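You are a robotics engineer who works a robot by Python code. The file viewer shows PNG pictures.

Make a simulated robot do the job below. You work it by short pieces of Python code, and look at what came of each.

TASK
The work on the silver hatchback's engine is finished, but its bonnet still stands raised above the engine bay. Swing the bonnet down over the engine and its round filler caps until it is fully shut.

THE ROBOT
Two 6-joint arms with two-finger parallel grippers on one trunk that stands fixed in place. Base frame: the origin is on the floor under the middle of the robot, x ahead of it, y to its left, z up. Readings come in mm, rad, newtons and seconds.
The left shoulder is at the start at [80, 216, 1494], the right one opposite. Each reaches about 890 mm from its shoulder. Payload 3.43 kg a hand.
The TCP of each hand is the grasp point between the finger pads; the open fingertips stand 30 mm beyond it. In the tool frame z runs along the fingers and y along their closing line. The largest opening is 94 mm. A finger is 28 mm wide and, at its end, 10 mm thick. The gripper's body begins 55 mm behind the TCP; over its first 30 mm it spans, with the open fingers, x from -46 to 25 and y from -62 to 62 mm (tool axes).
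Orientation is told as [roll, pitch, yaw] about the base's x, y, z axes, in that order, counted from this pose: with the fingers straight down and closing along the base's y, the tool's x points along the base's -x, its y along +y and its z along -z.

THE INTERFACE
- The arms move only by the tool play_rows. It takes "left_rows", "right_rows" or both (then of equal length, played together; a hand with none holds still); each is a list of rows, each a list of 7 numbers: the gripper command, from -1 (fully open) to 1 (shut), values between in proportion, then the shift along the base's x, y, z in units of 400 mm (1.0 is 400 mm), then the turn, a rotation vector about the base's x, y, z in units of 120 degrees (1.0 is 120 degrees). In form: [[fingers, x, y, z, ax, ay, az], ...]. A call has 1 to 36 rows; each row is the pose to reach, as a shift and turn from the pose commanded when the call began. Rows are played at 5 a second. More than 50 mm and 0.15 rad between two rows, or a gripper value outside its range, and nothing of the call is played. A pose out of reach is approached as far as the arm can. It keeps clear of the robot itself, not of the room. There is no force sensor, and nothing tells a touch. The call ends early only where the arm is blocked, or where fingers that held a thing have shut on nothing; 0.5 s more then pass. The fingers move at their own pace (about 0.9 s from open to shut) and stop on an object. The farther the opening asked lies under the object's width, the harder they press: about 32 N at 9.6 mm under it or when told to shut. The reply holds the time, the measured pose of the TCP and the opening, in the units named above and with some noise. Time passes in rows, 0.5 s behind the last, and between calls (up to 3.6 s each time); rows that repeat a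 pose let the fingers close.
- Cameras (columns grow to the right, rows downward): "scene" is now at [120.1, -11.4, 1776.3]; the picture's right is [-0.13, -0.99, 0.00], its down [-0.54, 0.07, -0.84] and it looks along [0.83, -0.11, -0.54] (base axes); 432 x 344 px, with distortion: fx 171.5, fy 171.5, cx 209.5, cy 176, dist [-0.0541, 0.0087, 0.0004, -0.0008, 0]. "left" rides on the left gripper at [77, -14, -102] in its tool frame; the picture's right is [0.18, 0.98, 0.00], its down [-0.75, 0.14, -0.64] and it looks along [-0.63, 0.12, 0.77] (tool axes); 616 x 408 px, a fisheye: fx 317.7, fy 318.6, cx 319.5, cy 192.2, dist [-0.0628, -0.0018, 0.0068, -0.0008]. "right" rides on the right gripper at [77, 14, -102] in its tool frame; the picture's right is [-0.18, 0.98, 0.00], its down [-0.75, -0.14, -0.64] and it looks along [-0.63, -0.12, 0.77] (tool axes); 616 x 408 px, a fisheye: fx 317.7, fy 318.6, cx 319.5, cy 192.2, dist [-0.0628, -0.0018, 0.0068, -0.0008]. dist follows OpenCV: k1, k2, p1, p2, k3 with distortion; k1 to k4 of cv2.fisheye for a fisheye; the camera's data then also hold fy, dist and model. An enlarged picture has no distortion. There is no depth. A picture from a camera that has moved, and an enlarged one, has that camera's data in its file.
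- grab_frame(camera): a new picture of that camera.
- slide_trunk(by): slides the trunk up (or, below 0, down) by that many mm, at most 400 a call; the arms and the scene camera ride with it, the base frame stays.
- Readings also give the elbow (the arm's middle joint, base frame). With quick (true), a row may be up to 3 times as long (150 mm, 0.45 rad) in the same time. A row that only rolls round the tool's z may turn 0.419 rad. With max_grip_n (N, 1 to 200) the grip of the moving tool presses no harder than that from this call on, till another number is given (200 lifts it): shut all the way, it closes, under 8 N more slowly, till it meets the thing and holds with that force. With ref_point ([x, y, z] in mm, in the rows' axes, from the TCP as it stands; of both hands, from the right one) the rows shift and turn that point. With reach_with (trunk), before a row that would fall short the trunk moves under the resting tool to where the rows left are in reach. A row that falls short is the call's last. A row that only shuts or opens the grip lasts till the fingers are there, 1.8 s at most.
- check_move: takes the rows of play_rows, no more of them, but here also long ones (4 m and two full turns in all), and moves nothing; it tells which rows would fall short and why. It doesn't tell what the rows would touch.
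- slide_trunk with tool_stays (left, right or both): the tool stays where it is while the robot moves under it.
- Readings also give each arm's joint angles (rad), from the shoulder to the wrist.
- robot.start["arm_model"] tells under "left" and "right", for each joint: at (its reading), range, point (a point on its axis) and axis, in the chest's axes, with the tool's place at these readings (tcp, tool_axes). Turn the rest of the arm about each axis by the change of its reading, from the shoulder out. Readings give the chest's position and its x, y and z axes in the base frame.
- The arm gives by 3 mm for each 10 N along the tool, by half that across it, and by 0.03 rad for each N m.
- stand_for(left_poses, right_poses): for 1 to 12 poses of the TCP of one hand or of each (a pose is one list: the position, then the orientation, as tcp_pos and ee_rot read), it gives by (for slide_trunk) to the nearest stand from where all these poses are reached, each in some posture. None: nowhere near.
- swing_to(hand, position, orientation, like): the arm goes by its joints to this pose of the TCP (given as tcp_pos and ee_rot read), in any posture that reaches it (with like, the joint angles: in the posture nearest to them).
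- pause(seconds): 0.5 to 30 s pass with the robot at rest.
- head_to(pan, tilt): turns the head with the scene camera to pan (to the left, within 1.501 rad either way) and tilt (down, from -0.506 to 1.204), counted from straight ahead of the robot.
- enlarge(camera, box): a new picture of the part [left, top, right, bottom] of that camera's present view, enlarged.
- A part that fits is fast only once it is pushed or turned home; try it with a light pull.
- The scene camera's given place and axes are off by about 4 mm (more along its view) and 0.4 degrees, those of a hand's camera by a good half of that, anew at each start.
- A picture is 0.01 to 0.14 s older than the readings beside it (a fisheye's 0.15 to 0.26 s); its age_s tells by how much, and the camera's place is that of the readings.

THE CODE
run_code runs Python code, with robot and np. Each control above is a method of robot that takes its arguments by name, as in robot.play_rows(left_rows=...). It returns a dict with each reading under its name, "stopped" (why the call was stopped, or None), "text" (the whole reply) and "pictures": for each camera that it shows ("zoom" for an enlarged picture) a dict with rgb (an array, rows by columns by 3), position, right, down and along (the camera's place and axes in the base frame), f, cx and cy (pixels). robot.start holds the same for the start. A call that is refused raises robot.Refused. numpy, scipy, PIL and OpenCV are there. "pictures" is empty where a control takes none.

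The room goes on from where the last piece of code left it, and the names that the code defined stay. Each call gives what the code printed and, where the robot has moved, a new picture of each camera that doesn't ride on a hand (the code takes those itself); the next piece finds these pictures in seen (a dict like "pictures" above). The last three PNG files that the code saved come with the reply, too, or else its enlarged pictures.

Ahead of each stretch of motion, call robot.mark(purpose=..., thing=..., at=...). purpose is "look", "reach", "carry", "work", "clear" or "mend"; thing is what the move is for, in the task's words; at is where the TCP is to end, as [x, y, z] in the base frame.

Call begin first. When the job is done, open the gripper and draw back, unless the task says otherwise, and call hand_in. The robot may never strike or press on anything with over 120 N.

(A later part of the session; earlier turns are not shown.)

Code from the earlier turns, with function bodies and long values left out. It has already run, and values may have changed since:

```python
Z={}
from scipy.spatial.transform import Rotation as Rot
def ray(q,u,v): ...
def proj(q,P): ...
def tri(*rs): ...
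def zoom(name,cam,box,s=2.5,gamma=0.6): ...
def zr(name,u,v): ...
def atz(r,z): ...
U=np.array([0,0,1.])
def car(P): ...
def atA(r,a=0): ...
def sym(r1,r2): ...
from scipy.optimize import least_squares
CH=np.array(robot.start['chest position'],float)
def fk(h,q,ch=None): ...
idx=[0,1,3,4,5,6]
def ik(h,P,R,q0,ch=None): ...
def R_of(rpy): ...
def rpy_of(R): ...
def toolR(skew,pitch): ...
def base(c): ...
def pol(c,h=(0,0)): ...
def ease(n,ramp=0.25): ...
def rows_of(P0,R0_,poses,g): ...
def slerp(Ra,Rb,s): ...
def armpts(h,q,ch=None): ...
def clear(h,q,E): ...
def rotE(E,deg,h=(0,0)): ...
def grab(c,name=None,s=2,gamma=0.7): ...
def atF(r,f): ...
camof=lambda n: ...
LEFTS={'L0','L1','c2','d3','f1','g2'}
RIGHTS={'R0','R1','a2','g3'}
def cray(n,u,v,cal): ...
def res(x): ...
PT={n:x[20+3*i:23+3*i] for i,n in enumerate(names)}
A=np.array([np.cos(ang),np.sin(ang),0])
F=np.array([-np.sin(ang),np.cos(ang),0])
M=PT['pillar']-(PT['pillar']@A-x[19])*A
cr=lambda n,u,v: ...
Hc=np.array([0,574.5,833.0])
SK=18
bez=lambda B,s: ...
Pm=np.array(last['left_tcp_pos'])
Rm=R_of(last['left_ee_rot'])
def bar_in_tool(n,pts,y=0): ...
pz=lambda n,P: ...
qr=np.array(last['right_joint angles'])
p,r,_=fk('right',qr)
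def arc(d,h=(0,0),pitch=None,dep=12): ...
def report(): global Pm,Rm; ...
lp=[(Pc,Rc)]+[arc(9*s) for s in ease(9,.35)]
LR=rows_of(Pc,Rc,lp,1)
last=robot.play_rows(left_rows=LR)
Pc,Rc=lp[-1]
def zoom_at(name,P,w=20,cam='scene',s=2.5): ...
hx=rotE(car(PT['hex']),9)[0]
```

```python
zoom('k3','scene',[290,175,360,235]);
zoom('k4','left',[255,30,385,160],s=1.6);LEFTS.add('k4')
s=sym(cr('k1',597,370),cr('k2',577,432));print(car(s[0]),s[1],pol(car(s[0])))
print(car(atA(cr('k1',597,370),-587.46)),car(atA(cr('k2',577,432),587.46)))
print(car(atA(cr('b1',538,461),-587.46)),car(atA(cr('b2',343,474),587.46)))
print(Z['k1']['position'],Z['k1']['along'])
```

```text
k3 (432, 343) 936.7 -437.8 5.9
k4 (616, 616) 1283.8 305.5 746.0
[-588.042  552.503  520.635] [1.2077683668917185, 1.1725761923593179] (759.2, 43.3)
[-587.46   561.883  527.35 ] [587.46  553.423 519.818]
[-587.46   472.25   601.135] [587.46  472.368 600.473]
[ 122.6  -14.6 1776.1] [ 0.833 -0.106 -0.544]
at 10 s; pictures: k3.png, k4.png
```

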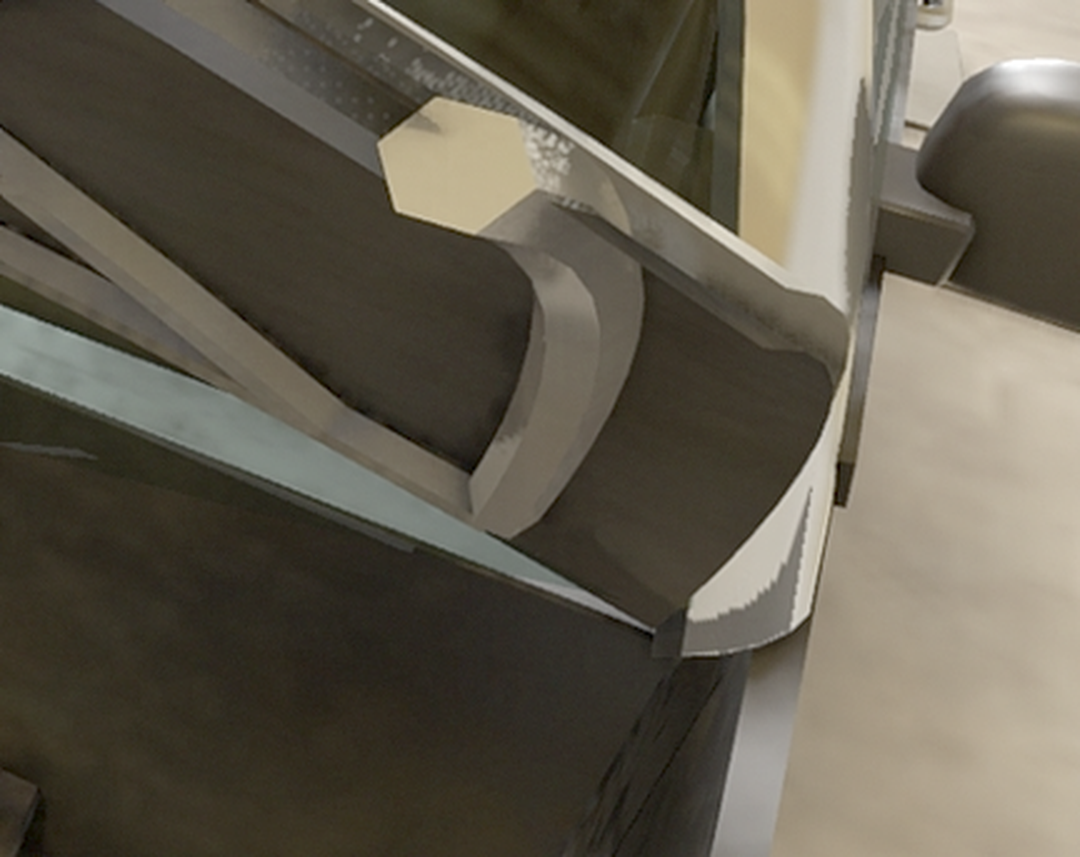

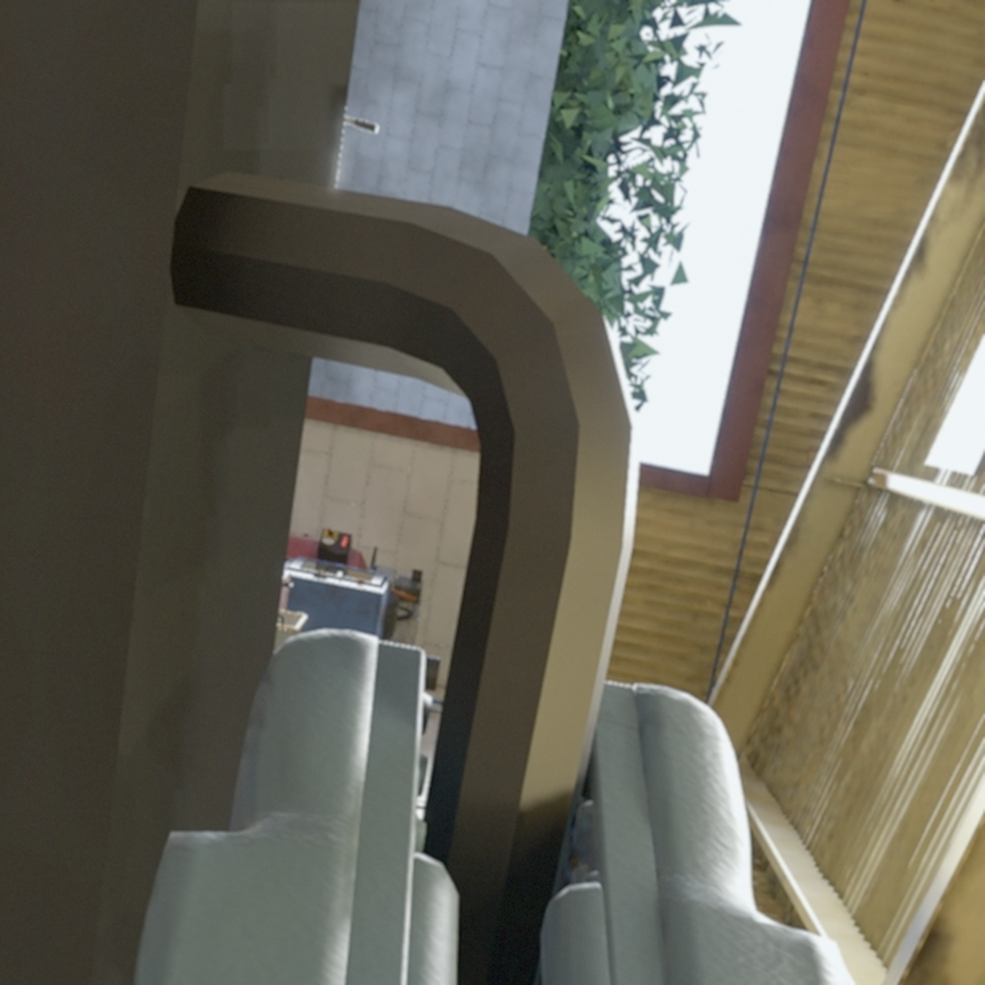

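```python
hc=atA(cr('k4',520,315),37.7);print(car(hc),Rm.T@(hc-Pm))
print('static',car(atz(cr('k3',653,657),M[2])),car(atz(cr('a1',650,659),M[2])))
def closest(r,P): o,d=r;return o+d*((P-o)@d)
rib0=car(closest(cr('a1',484,446),PT['ribin']));rib1=car(closest(cr('a1',517,520),PT['ribout']))
hex0=car(PT['hex']);hc0=car(PT['hcorner'])*[-1,1,1]
TR=[(0,hex0,('k1',597,370),.7),(0,hex0*[-1,1,1],('k2',577,432),.7),(0,rib0,('k3',470,474),1.5),(0,rib1,('k3',511,539),.7),(0,hc0,('k4',520,315),1)]
def fit_h(TR,d0):
    def rs(x):
        out=[]
        for k,c,ob,sg in TR:
            o,d=cr(*ob);out+=list(np.cross(base(rotE(c,x[2+k],x[:2])[0])-o,d)/sg)
        return out
    s=least_squares(rs,[0,0]+list(d0));print(s.x,np.sqrt(np.diag(np.linalg.inv(s.jac.T@s.jac))),np.linalg.norm(s.fun.reshape(-1,3),axis=1));return s.x
xh=fit_h(TR,[9]);hh=xh[:2]
b=rotE(Hc,xh[2],hh)[0];print(b,Rm.T@(base(b)-Pm),car(Pc+12*Rc[:,2]))
print(pol(Hc,hh),pol([0,833,-118],hh),pol([0,531,722],hh))
```

```text
[ 37.7   747.835 729.288] [ 55.123  -7.754 -28.585]
static [-744.612   -1.132    0.   ] [-744.026   -0.37     0.   ]
[-0.877 46.983  8.966] [4.446 4.534 0.066] [2.187 1.239 1.258 1.119 1.924]
[  0.    689.968 733.725] [ 1.426 -0.132 14.406] [ -0.    697.737 732.873]
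(974.1, 53.8) (850.0, -11.19) (859.4, 51.76)
at 10 s; pictures: none, as the robot has not moved
```

```python
def cur_d(h):
    return pol(Hc,h)[1]-pol(car(Pc+12*Rc[:,2]),h)[1]
def seg(d1,n,h,ramp=.15):
    d0=cur_d(h);P0,R0_=arc(d0,h);off=Pc-P0;ss=ease(n,ramp);out=[]
    for i,s in enumerate(ss):
        P,R=arc(d0+(d1-d0)*s,h);out.append((P+off*max(0,1-(i+1)/4),R))
    return out
lp=seg(42,28,hh);LR=rows_of(Pc,Rc,lp,1)
print(np.linalg.norm(np.diff(np.array(LR)[:,1:4],axis=0),axis=1).max()*400)
t=robot.check_move(left_rows=LR)['text'];print(t)
if 'every row' in t:
    robot.mark(purpose='work',thing='the bonnet',at=[float(x) for x in lp[-1][0]])
    last=robot.play_rows(left_rows=LR);Pc,Rc=lp[-1];report()
    grab('left','L4');LEFTS.add('L4')
    hx=rotE(hex0,42,hh)[0]
    zoom_at('m1',base(hx));zoom_at('m2',Pm,w=30)
```

```text
22.189292962797975
every row is in reach
stopped None width 9.7 q [0.576, 0.183, 0.0, 1.983, 0.995, -1.351, -2.498] chest [-3.2, 0.1, 1494.7]
err a,f,u [-2.6  6.2  6.4] rot err (tool) [-0.019 -0.005 -0.007] grip pt [ -2.7 958.8 252.7]
m1 (432, 343) 1645.7 -377.7 -1051.0
m1 expected [[540. 442.]]
m2 (432, 343) 1140.0 946.3 -254.5
m2 expected [[562. 430.]]
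at 16 s; pictures: scene, L4.png, m1.png, m2.png
```

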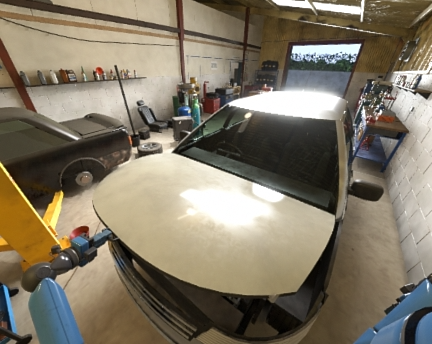

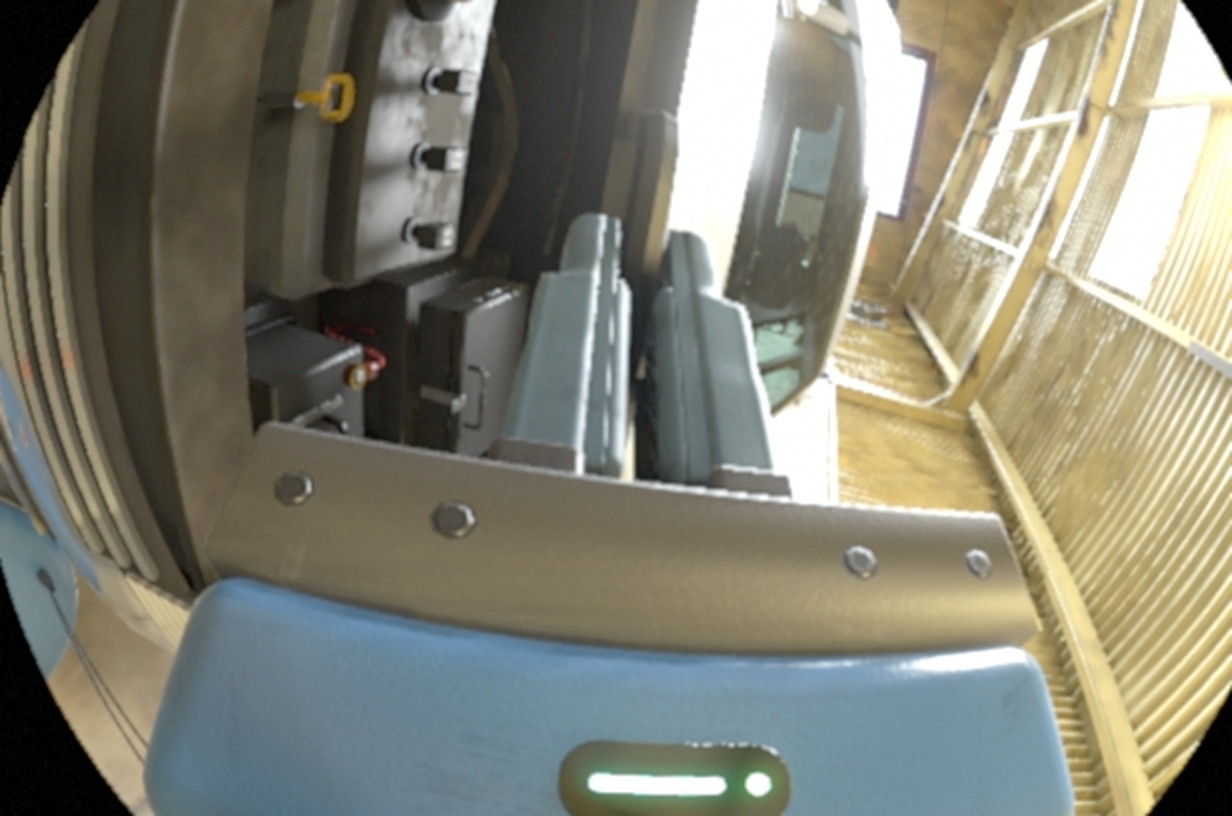

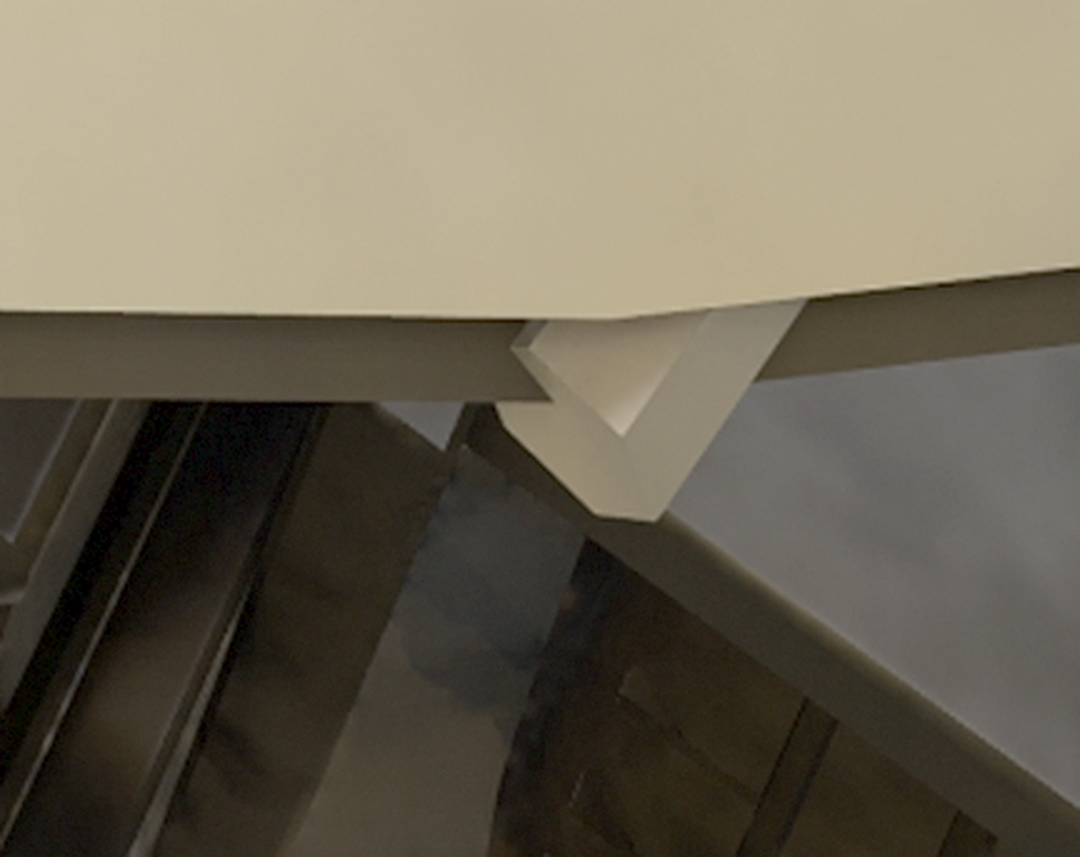

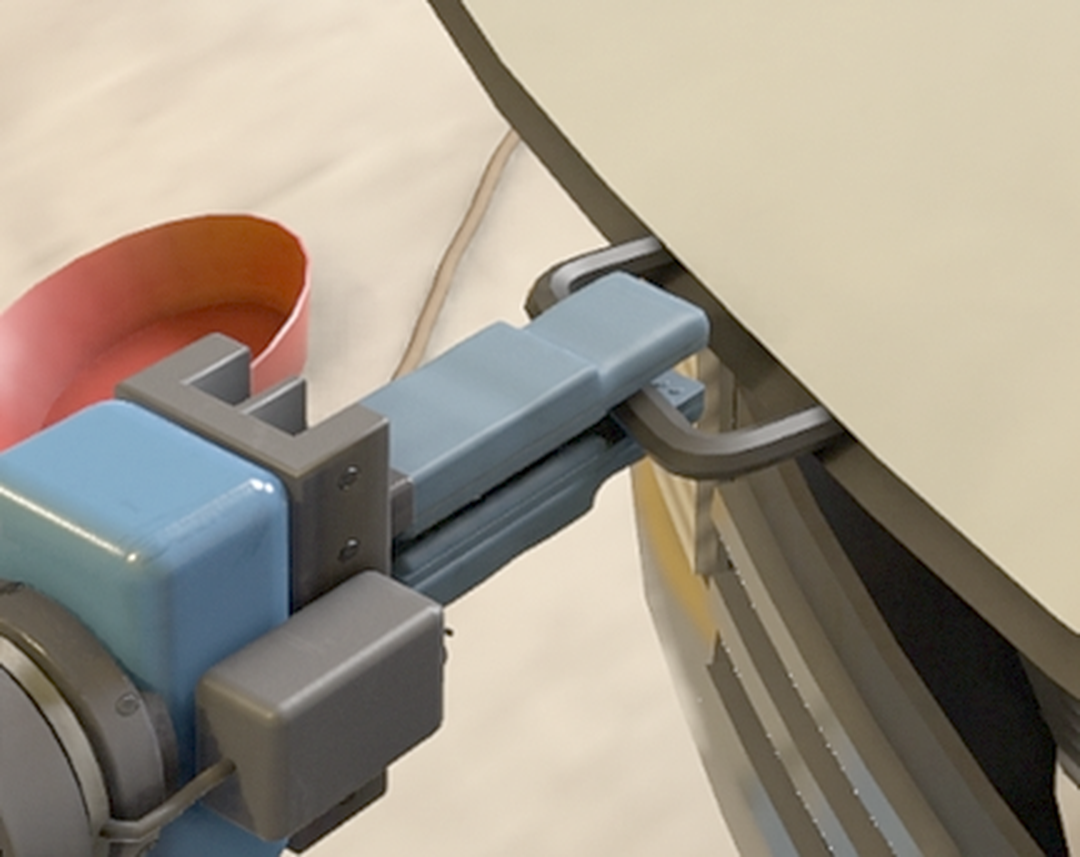

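```python
TR2=TR+[(1,hex0,('m1',585,435),1),(1,hc0*[-1,1,1],('m2',690,455),1),(1,hc0,('m2',548,295),1),(1,hc0,('L4',656,133),1.5)]
xh=fit_h(TR2,[9,42]);hh2=xh[:2]
b=rotE(Hc,xh[3],hh2)[0];print(b,Rm.T@(base(b)-Pm),car(Pc+12*Rc[:,2]),pol(Hc,hh2),pol(car(Pc+12*Rc[:,2]),hh2),pol(car(Pm+12*Rm[:,2]),hh2))
print(rotE(Hc,63,hh2),rotE(Hc,63,hh))
for dz in [-260,-280,-300]:
    q=np.array(last['left_joint angles'])
    for d in [42,50,58,63,66,68]:
        P,R=arc(d,hh2);q,e=ik('left',P,R,q,CH+[0,0,dz]);print(dz,d,q[idx],round(e,1),car(fk('left',q,CH+[0,0,dz])[2][3]).round())
print(robot.stand_for(left_poses=[[float(v) for v in np.r_[arc(d,hh2)[0],rpy_of(arc(d,hh2)[1])]] for d in [42,52,63,66]])['text'])
```

```text
[ 6.249 46.833  9.041 41.862] [3.353 2.071 0.061 0.173] [2.214 1.348 1.73  1.228 2.06  3.357 3.061 0.861 2.743]
[  0.    954.096 253.12 ] [ 1.264  1.948 16.887] [ -0.    952.659 246.105] (970.0, 54.14) (967.2, 11.89) (974.5, 12.2)
[[   0.    964.71 -102.57]] [[   0.     960.685 -108.837]]
-260 42 [ 0.569  0.755  2.145  0.968 -1.779 -1.896] 0.0 [-176. 1171.   24.]
-260 50 [ 0.611  0.424  2.153  0.953 -1.636 -2.185] 0.0 [-265. 1198.  -53.]
-260 58 [ 0.605  0.188  2.001  0.937 -1.428 -2.507] 0.0 [-343. 1211.  -87.]
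-260 63 [ 0.576  0.112  1.83   0.947 -1.272 -2.699] 0.0 [-370. 1214.  -94.]
-260 66 [ 0.55   0.095  1.702  0.962 -1.173 -2.809] 0.0 [-376. 1213.  -95.]
-260 68 [ 0.528  0.095  1.605  0.978 -1.104 -2.883] 0.0 [-376. 1211.  -95.]
-280 42 [ 0.569  0.81   2.132  0.975 -1.802 -1.861] 0.0 [-164. 1169.   19.]
-280 50 [ 0.611  0.471  2.163  0.957 -1.669 -2.138] 0.0 [-251. 1196.  -64.]
-280 58 [ 0.605  0.217  2.033  0.931 -1.464 -2.457] 0.0 [-333. 1209. -104.]
-280 63 [ 0.576  0.127  1.876  0.933 -1.308 -2.647] 0.0 [-364. 1212. -113.]
-280 66 [ 0.55   0.102  1.756  0.942 -1.209 -2.755] 0.0 [-374. 1212. -114.]
-280 68 [ 0.528  0.097  1.664  0.953 -1.139 -2.826] 0.0 [-376. 1211. -115.]
-300 42 [ 0.569  0.865  2.116  0.983 -1.824 -1.827] 0.0 [-152. 1166.   16.]
-300 50 [ 0.611  0.52   2.17   0.963 -1.701 -2.093] 0.0 [-236. 1193.  -74.]
-300 58 [ 0.605  0.249  2.063  0.927 -1.501 -2.408] 0.0 [-322. 1207. -120.]
-300 63 [ 0.576  0.146  1.918  0.92  -1.345 -2.597] 0.0 [-358. 1211. -131.]
-300 66 [ 0.549  0.113  1.806  0.924 -1.245 -2.703] 0.0 [-370. 1211. -134.]
-300 68 [ 0.528  0.103  1.72   0.931 -1.175 -2.772] 0.0 [-374. 1211. -134.]
by: -200.0
at 16 s; pictures: scene
```

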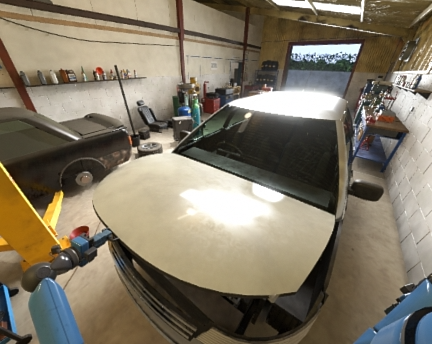

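```python
print('cart caster',atz(cr('L0',1100,137),40))
robot.mark(purpose='work',thing='the bonnet',at=[float(x) for x in Pc])
last=robot.slide_trunk(by=-260,tool_stays='left');print(last['text']);report()
grab('right','R2');RIGHTS.add('R2');zoom_at('n1',Pm,w=35)
```

```text
cart caster [ 636.677 1358.009   40.   ]
time_s: 20.0
left_tcp_pos: [575.2, 339.0, 1226.8]
left_ee_rot: [1.241, 0.102, -2.068]
left_width: 9.7
left_joint angles: [0.576, 0.745, 0.0, 2.152, 0.981, -1.772, -1.892]
left_elbow: [309.3, 362.0, 992.5]
right_tcp_pos: [235.1, -697.8, 854.9]
right_ee_rot: [-0.23, -0.08, 0.009]
right_width: 94.1
right_joint angles: [1.257, 0.384, 0.0, 1.758, 0.005, -1.899, -1.255]
right_elbow: [133.7, -376.5, 914.0]
trunk travel left (down, up): [-565.0, 275.0]
chest position: [-2.5, 0.6, 1235.5]
chest axes: [[1.0, 0.0001, 0.0018], [-0.0001, 1.0, 0.0002], [-0.0018, -0.0002, 1.0]]
head pan, tilt: [-0.127, 0.572]
stopped None width 9.7 q [0.576, 0.745, 0.0, 2.152, 0.981, -1.772, -1.892] chest [-2.5, 0.6, 1235.5]
err a,f,u [-2.6  5.6  4.8] rot err (tool) [-0.012 -0.005 -0.005] grip pt [ -2.7 958.2 251. ]
n1 (432, 343) 966.4 1002.2 130.4
n1 expected [[554. 437.]]
at 20 s; pictures: scene, R2.png, n1.png
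```

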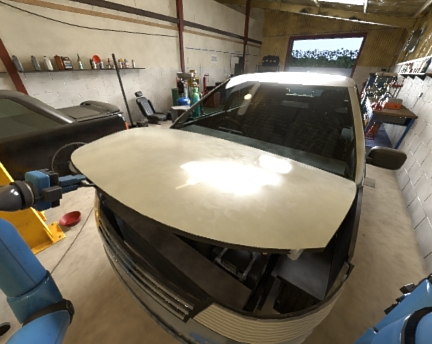

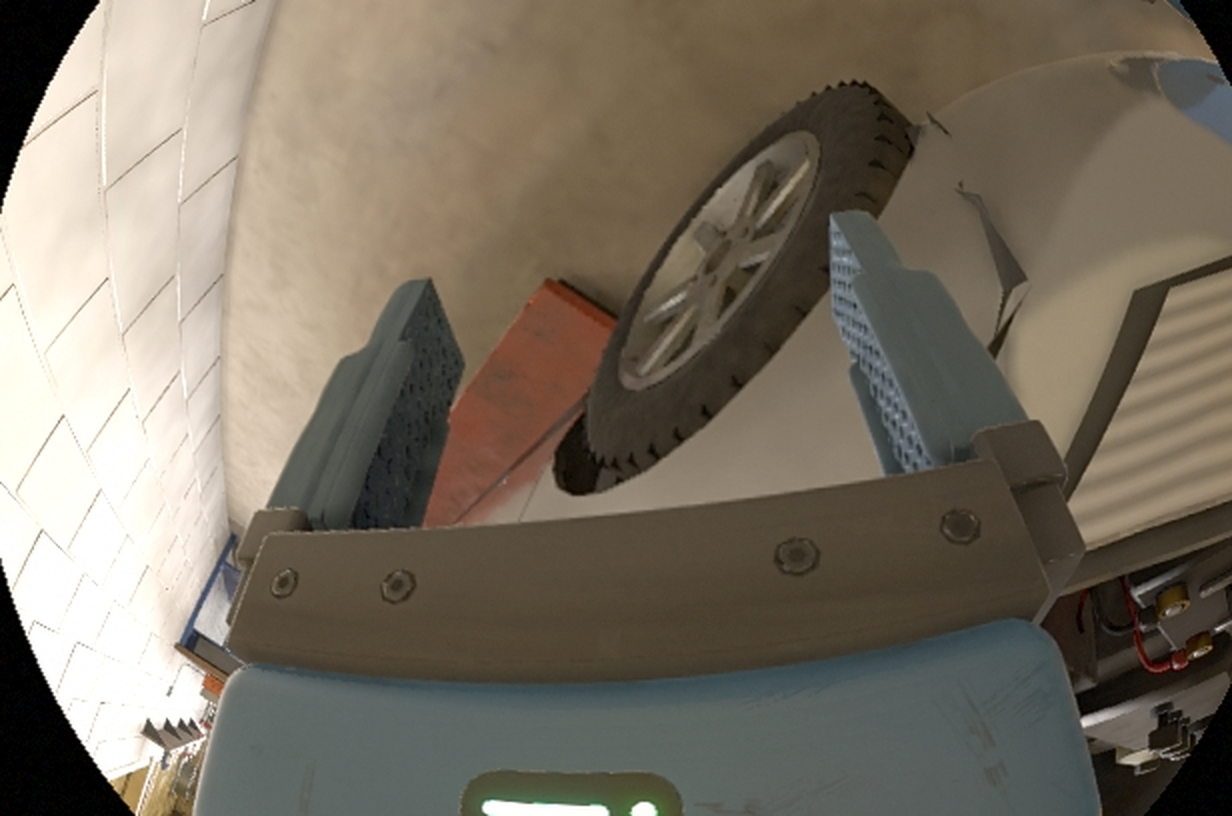

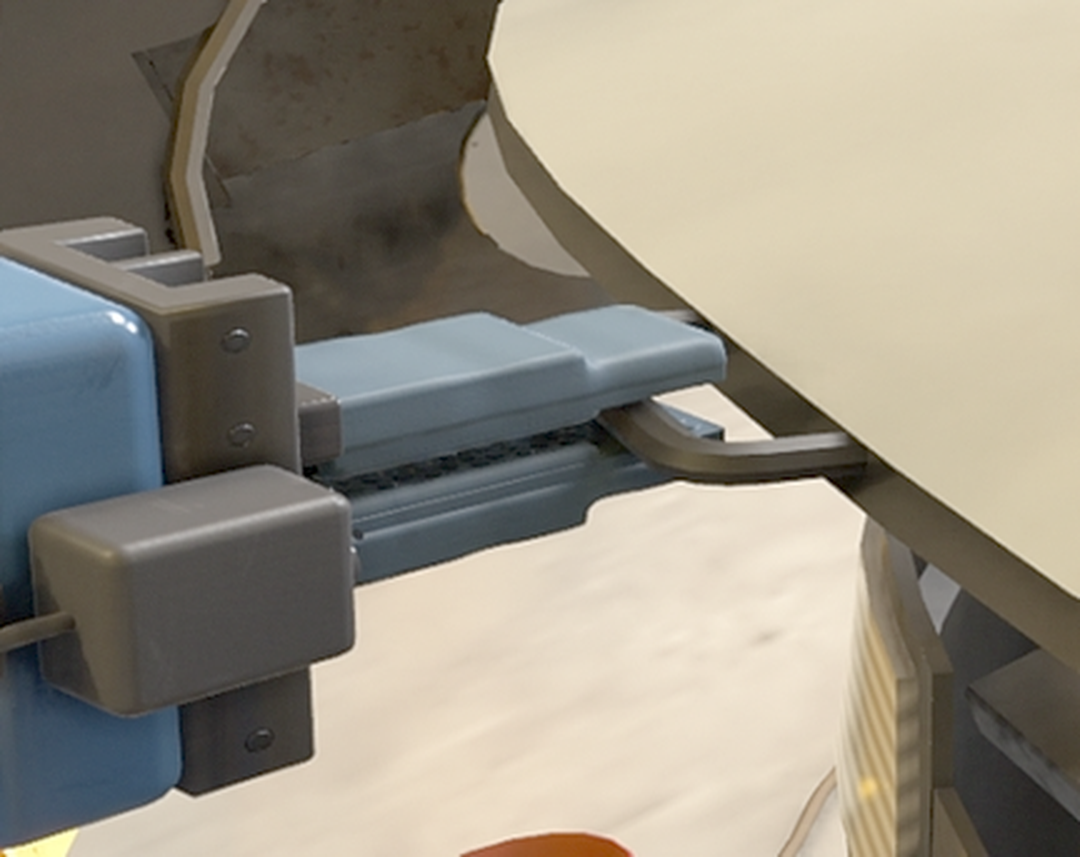

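```python
def legdir(n,p1,p2):
    n_=np.cross(cr(n,*p1)[1],cr(n,*p2)[1]);d=np.cross(n_,A);d*=np.sign(d@F);return np.degrees(np.arctan2(d@U,d@F))
print('open',legdir('f2',(690,385),(778,603)),legdir('f2',(785,360),(868,565)),legdir('f2',(180,385),(262,565)),legdir('f2',(280,385),(352,548)))
zoom_at('o1',base(b+[-40,-15,-5]),w=14)
zoom('o2','scene',[190,225,360,343],s=3)
zoom('o3','left',[280,40,370,130],s=1.6);LEFTS.add('o3')
```

```text
open 64.60261524751824 63.56553921528487 65.1890373569348 65.34436226532763
o1 (432, 343) 2407.5 1936.3 49.4
o1 expected [[568. 446.]]
o2 (432, 343) 404.4 47.7 -99.2
o3 (616, 616) 1840.8 271.6 981.0
at 20 s; pictures: o1.png, o2.png, o3.png
```

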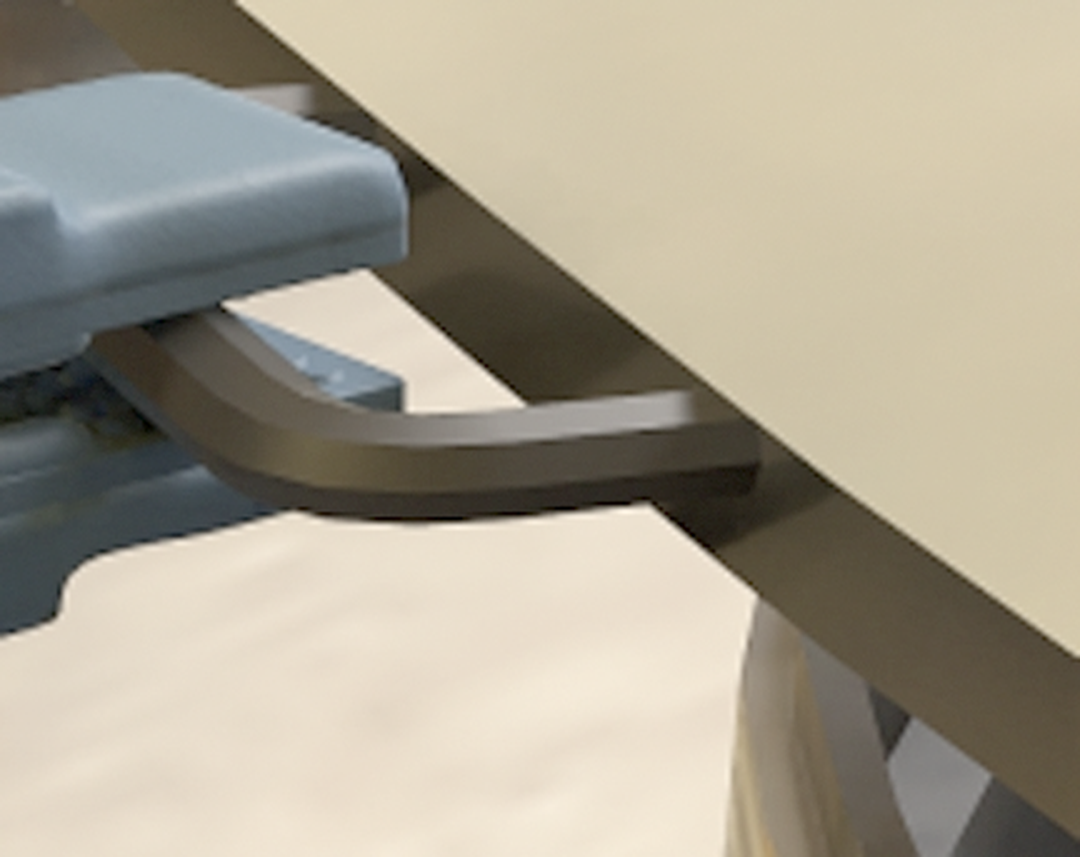

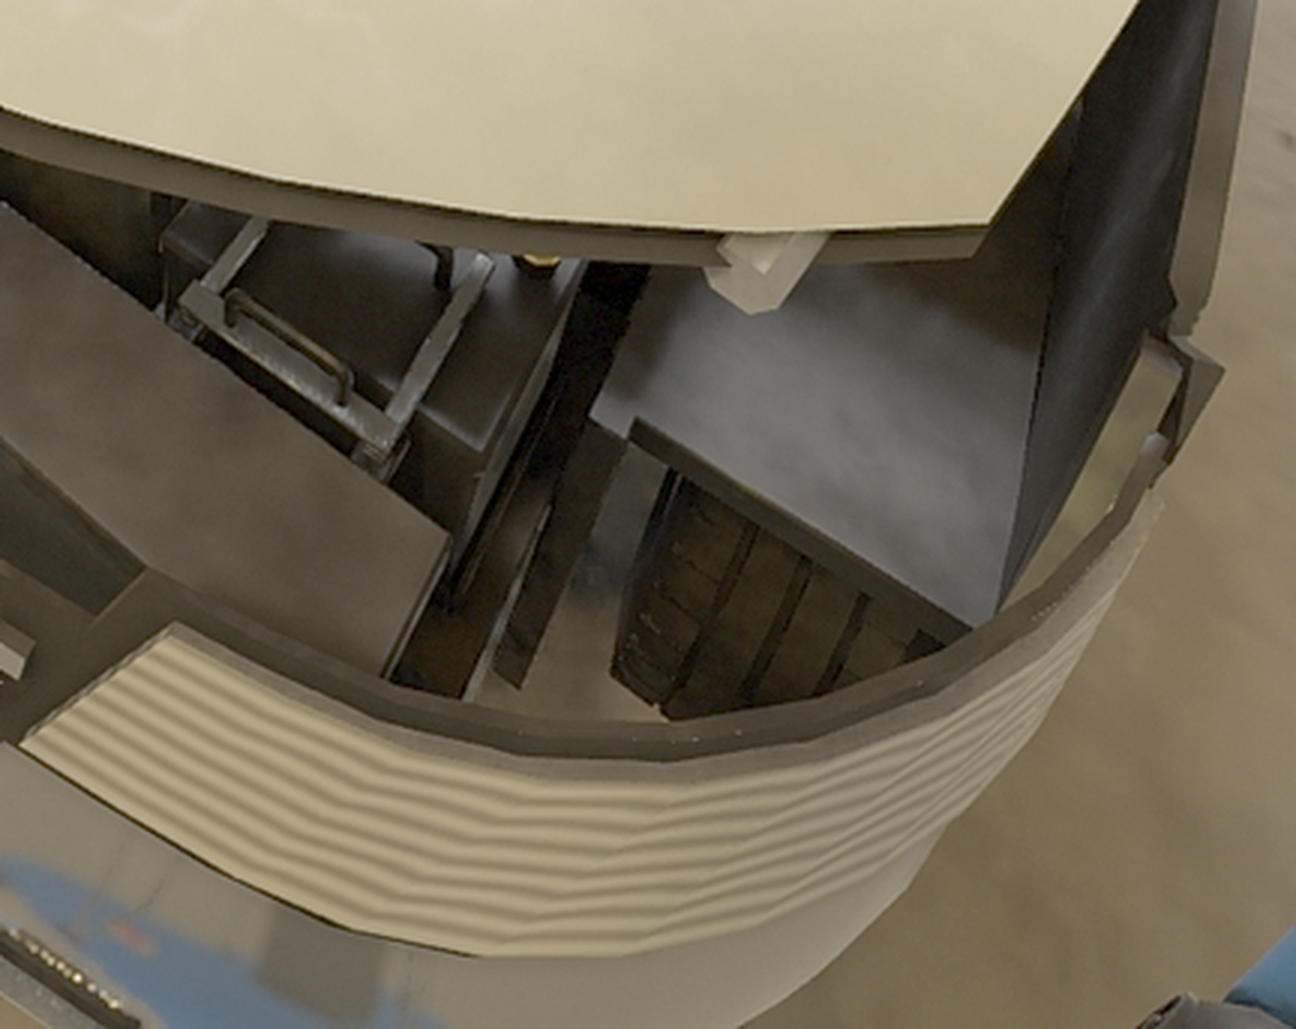

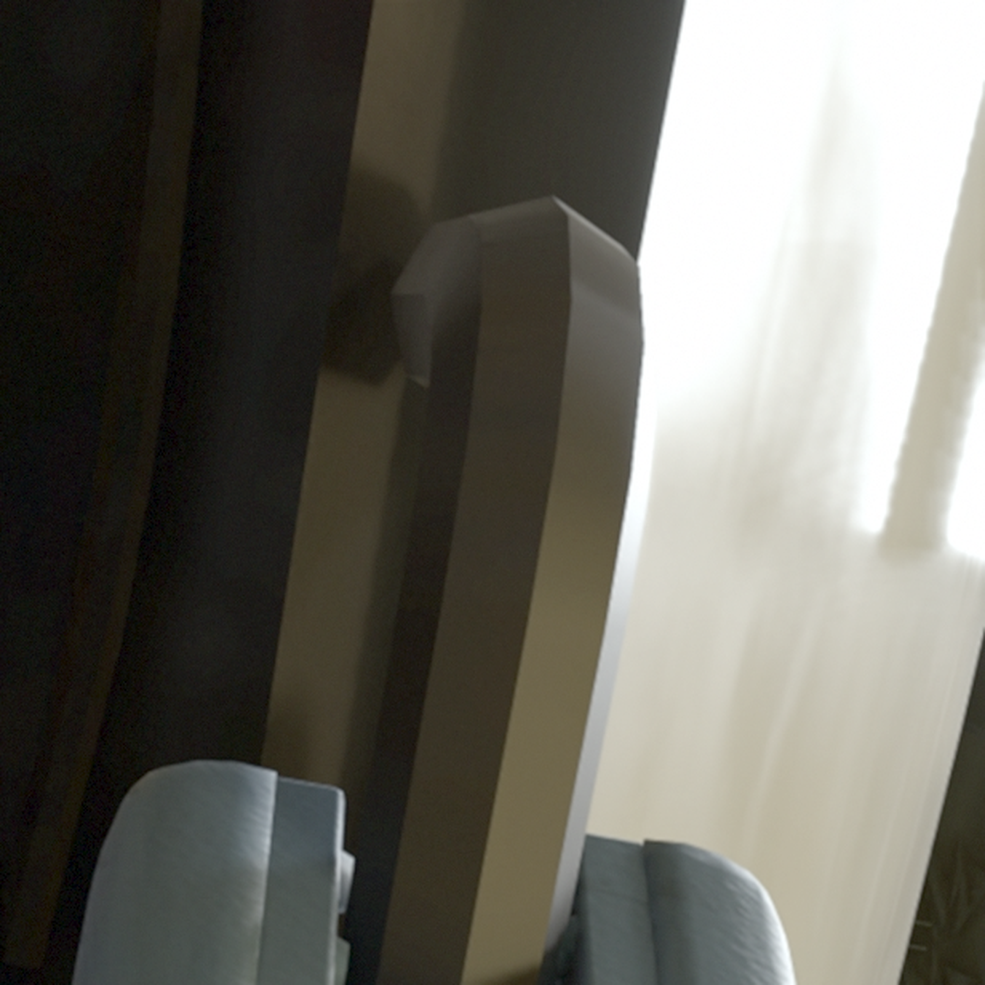

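```python
print('now',legdir('o1',(470,444),(690,420)),legdir('o1',(470,488),(755,459)),legdir('o1',(480,519),(648,501)),legdir('o1',(450,413),(685,390)))
print('rim face',legdir('o2',(990,223),(978,255)))
s=tri(cr('o2',148,570),cr('d1',408,541));print('lamp in',car(s[0]),s[1],pol(car(s[0]),hh2))
s=tri(cr('o2',173,626),cr('d1',442,620));print('lens',car(s[0]),s[1],pol(car(s[0]),hh2))
s=tri(cr('o1',330,455),cr('m2',690,455));print('hcorner',car(s[0]),s[1],pol(car(s[0]),hh2))
c0=car(sym(cr('b1',938,838),cr('b2',410,595))[0]);print(c0,pol(c0,hh2))
c=rotE(c0,42,hh2)[0];print(c,car(closest(cr('o2',978,255),base(c))))
for uv in [(385,690),(530,722),(670,730),(780,715),(920,675)]:
    c=car(atz(cr('o2',*uv),M[2]-118));print(c,pol(c,hh2))
```

```text
now 21.716746588988528 22.620582347837765 22.502845282724895 22.248846668635405
rim face -38.49637890393909
lamp in [-416.553  833.265 -114.055] [0.9042958756170171, 0.8986645879125678] (842.5, -11.01)
lens [-435.803  839.022 -130.667] [0.9159565435626119, 0.9109977791705346] (851.5, -12.03)
hcorner [-27.36  950.962 245.057] [0.37933144265270485, 0.37818149056700506] (965.3, 11.85)
[-651.781  427.554  544.25 ] (651.9, 49.74)
[-651.781  652.177  134.577] [-653.835  650.92   136.321]
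[-527.708  805.163 -118.   ] (815.7, -11.66)
[-583.031  776.594 -118.   ] (787.8, -12.08)
[-632.069  742.021 -118.   ] (754.0, -12.63)
[-668.338  707.212 -118.   ] (720.1, -13.23)
[-713.964  653.521 -118.   ] (667.9, -14.29)
at 20 s; pictures: none, as the robot has not moved
```

```python
DEP=15.5
def arc(d,h=(0,0),pitch=None):
    c=rotE(Hc,d,h)[0]; pt=pitch if pitch is not None else np.interp(d,[0,20,40,64,70],[-4,14,20,26,28])
    R=toolR(SK,pt); return base(c)-DEP*R[:,2],R
lp=seg(63.2,20,hh2,ramp=.25);LR=rows_of(Pc,Rc,lp,1)
print(np.linalg.norm(np.diff(np.array(LR)[:,1:4],axis=0),axis=1)*400)
t=robot.check_move(left_rows=LR)['text'];print(t)
if 'every row' in t:
    robot.mark(purpose='work',thing='the bonnet',at=[float(x) for x in lp[-1][0]])
    last=robot.play_rows(left_rows=LR);Pc,Rc=lp[-1];report()
    dm=lambda: pol(Hc,hh2)[1]-pol(car(Pm+DEP*Rm[:,2]),hh2)[1]
    print('swing',dm())
    grab('left','L5');LEFTS.add('L5')
    zoom('p2','scene',[190,225,360,343],s=3);zoom_at('p1',Pm,w=35)
```

```text
[ 9.775 15.147 19.048 21.243 21.592 21.593 21.593 21.594 21.595 21.596
 21.597 21.598 21.599 21.6   21.242 19.153 15.189  9.738  3.332]
every row is in reach
stopped None width 9.7 q [0.585, 0.098, 0.0, 1.833, 0.956, -1.272, -2.716] chest [0.2, 0.3, 1233.9]
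err a,f,u [-1.9  1.5 -2. ] rot err (tool) [-0.001 -0.002  0.001] grip pt [  -3.   968.7 -106.5]
swing 63.3
p2 (432, 343) 404.4 47.7 -99.2
p1 (432, 343) 968.7 804.3 -291.5
p1 expected [[559. 427.]]
at 24 s; pictures: scene, L5.png, p2.png, p1.png
```

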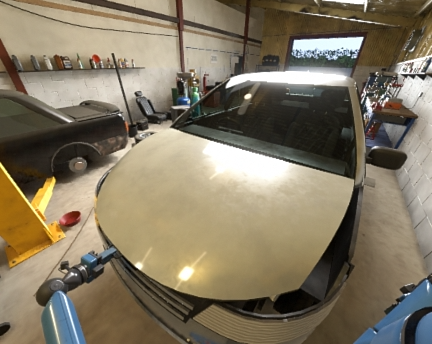

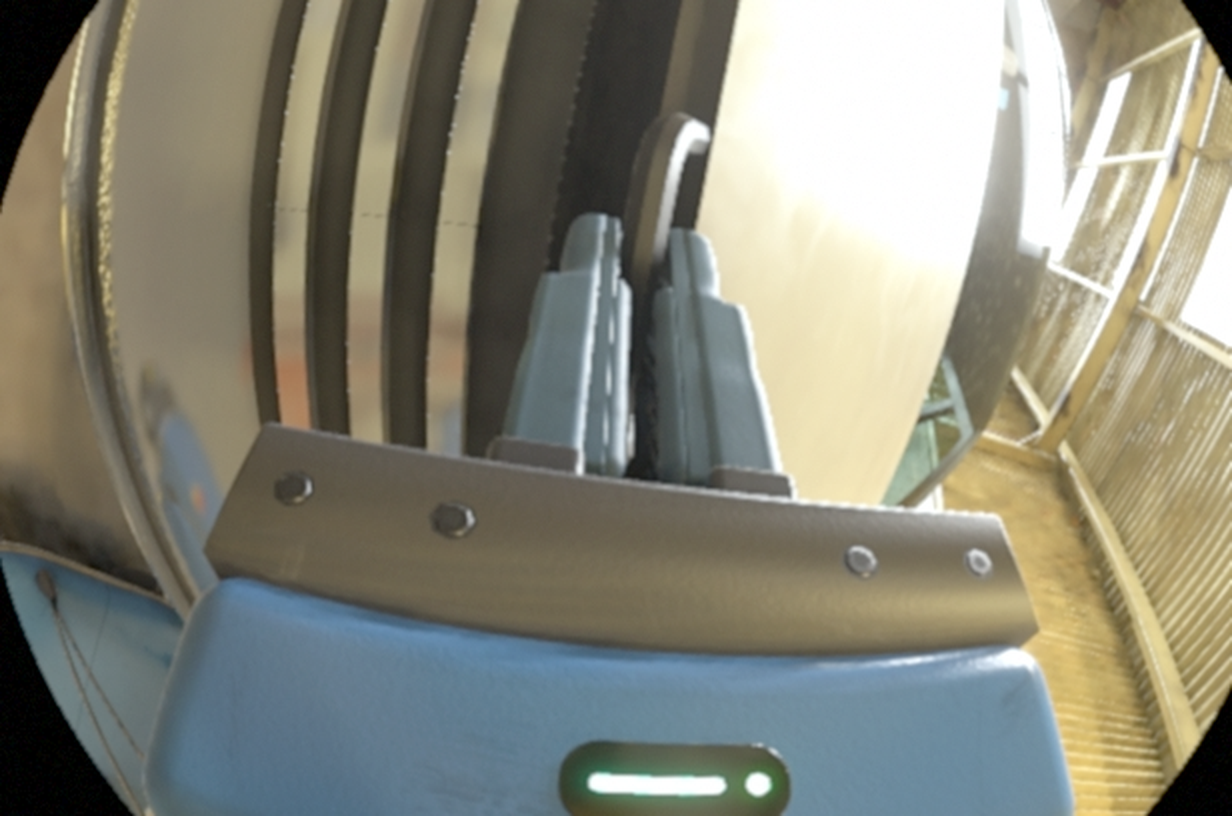

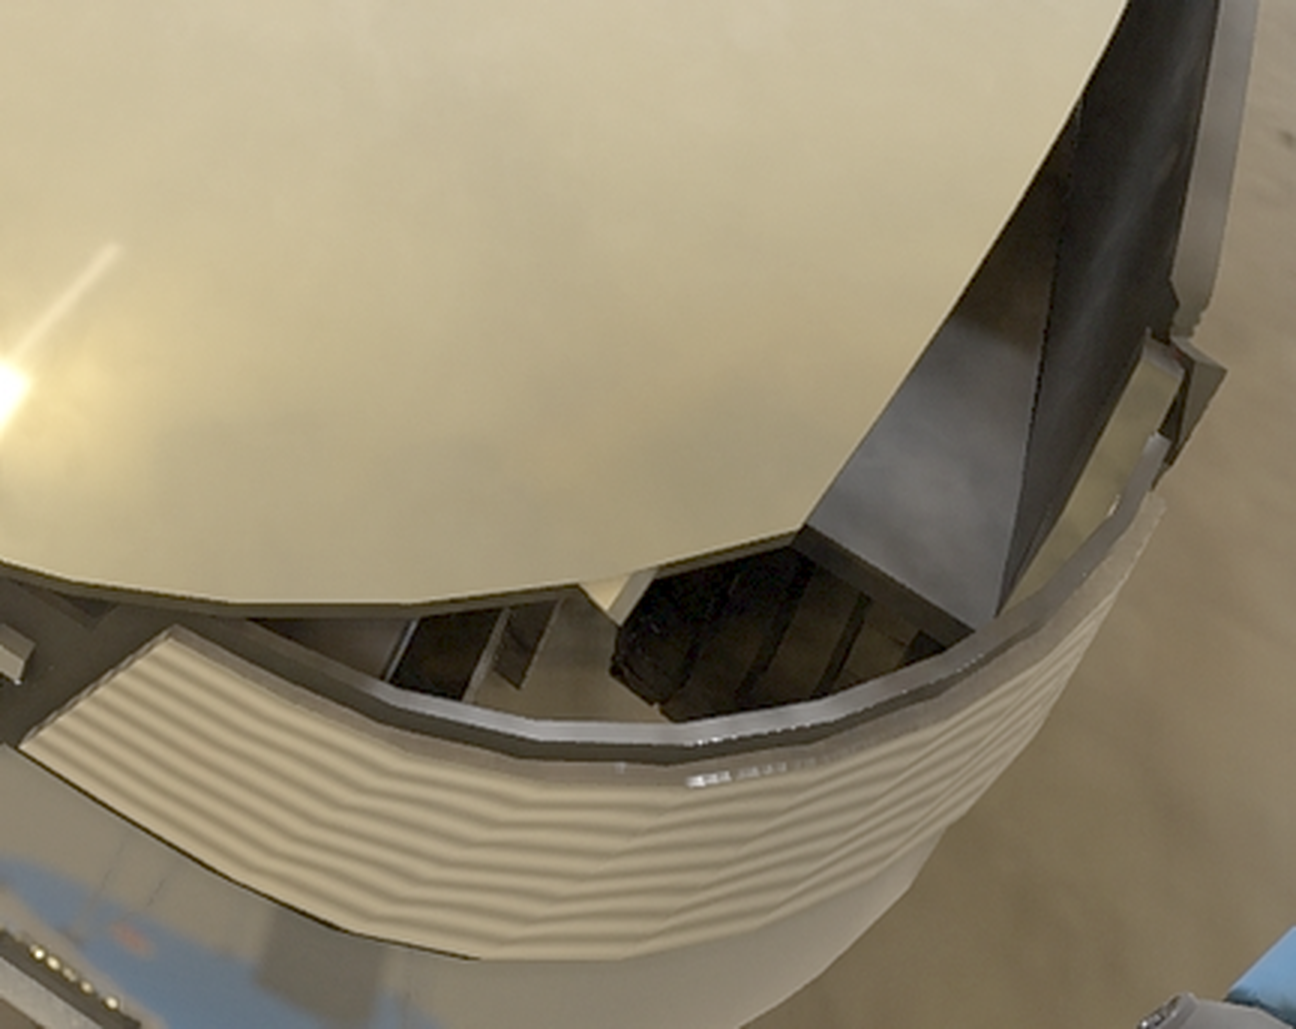

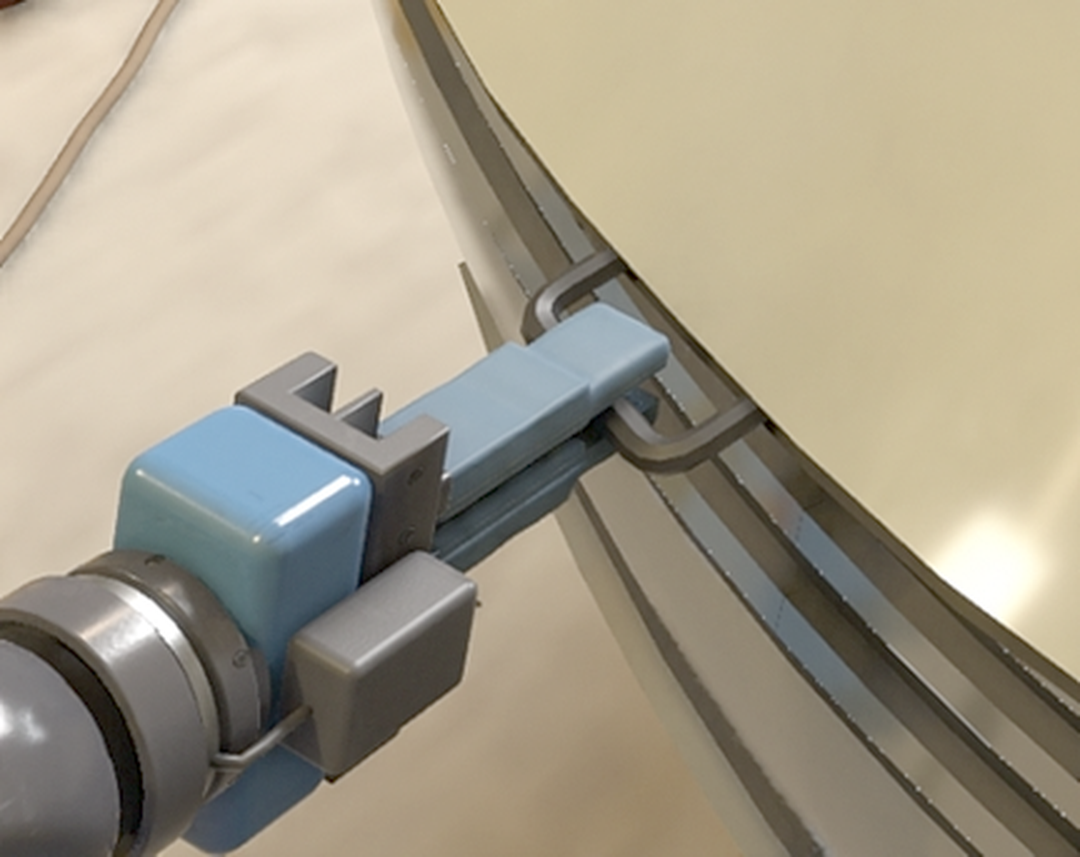

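```python
def press(d,n=4):
    global last,Pc,Rc
    P,R=arc(d,hh2);lp=[(Pc+(P-Pc)*s,slerp(Rc,R,s)) for s in ease(n,.3)]
    robot.mark(purpose='work',thing='the bonnet',at=[float(x) for x in P])
    last=robot.play_rows(left_rows=rows_of(Pc,Rc,lp,1));Pc,Rc=lp[-1];report();print('swing',dm())
press(64.6)
grab('left','L6');LEFTS.add('L6')
zoom('q2','scene',[190,225,360,343],s=3);
```

```text
stopped stopped in row 3 (left hand): the arm was blocked; the commanded pose is now the measured one width 9.8 q [0.576, 0.094, 0.0, 1.812, 0.949, -1.257, -2.73] chest [1.7, 0.4, 1233.7]
err a,f,u [-1.6  4.8 10.8] rot err (tool) [-0.    -0.003  0.001] grip pt [  -2.7  967.9 -117.1]
swing 63.93
q2 (432, 343) 404.4 47.7 -99.2
at 25 s; pictures: scene, L6.png, q2.png
```

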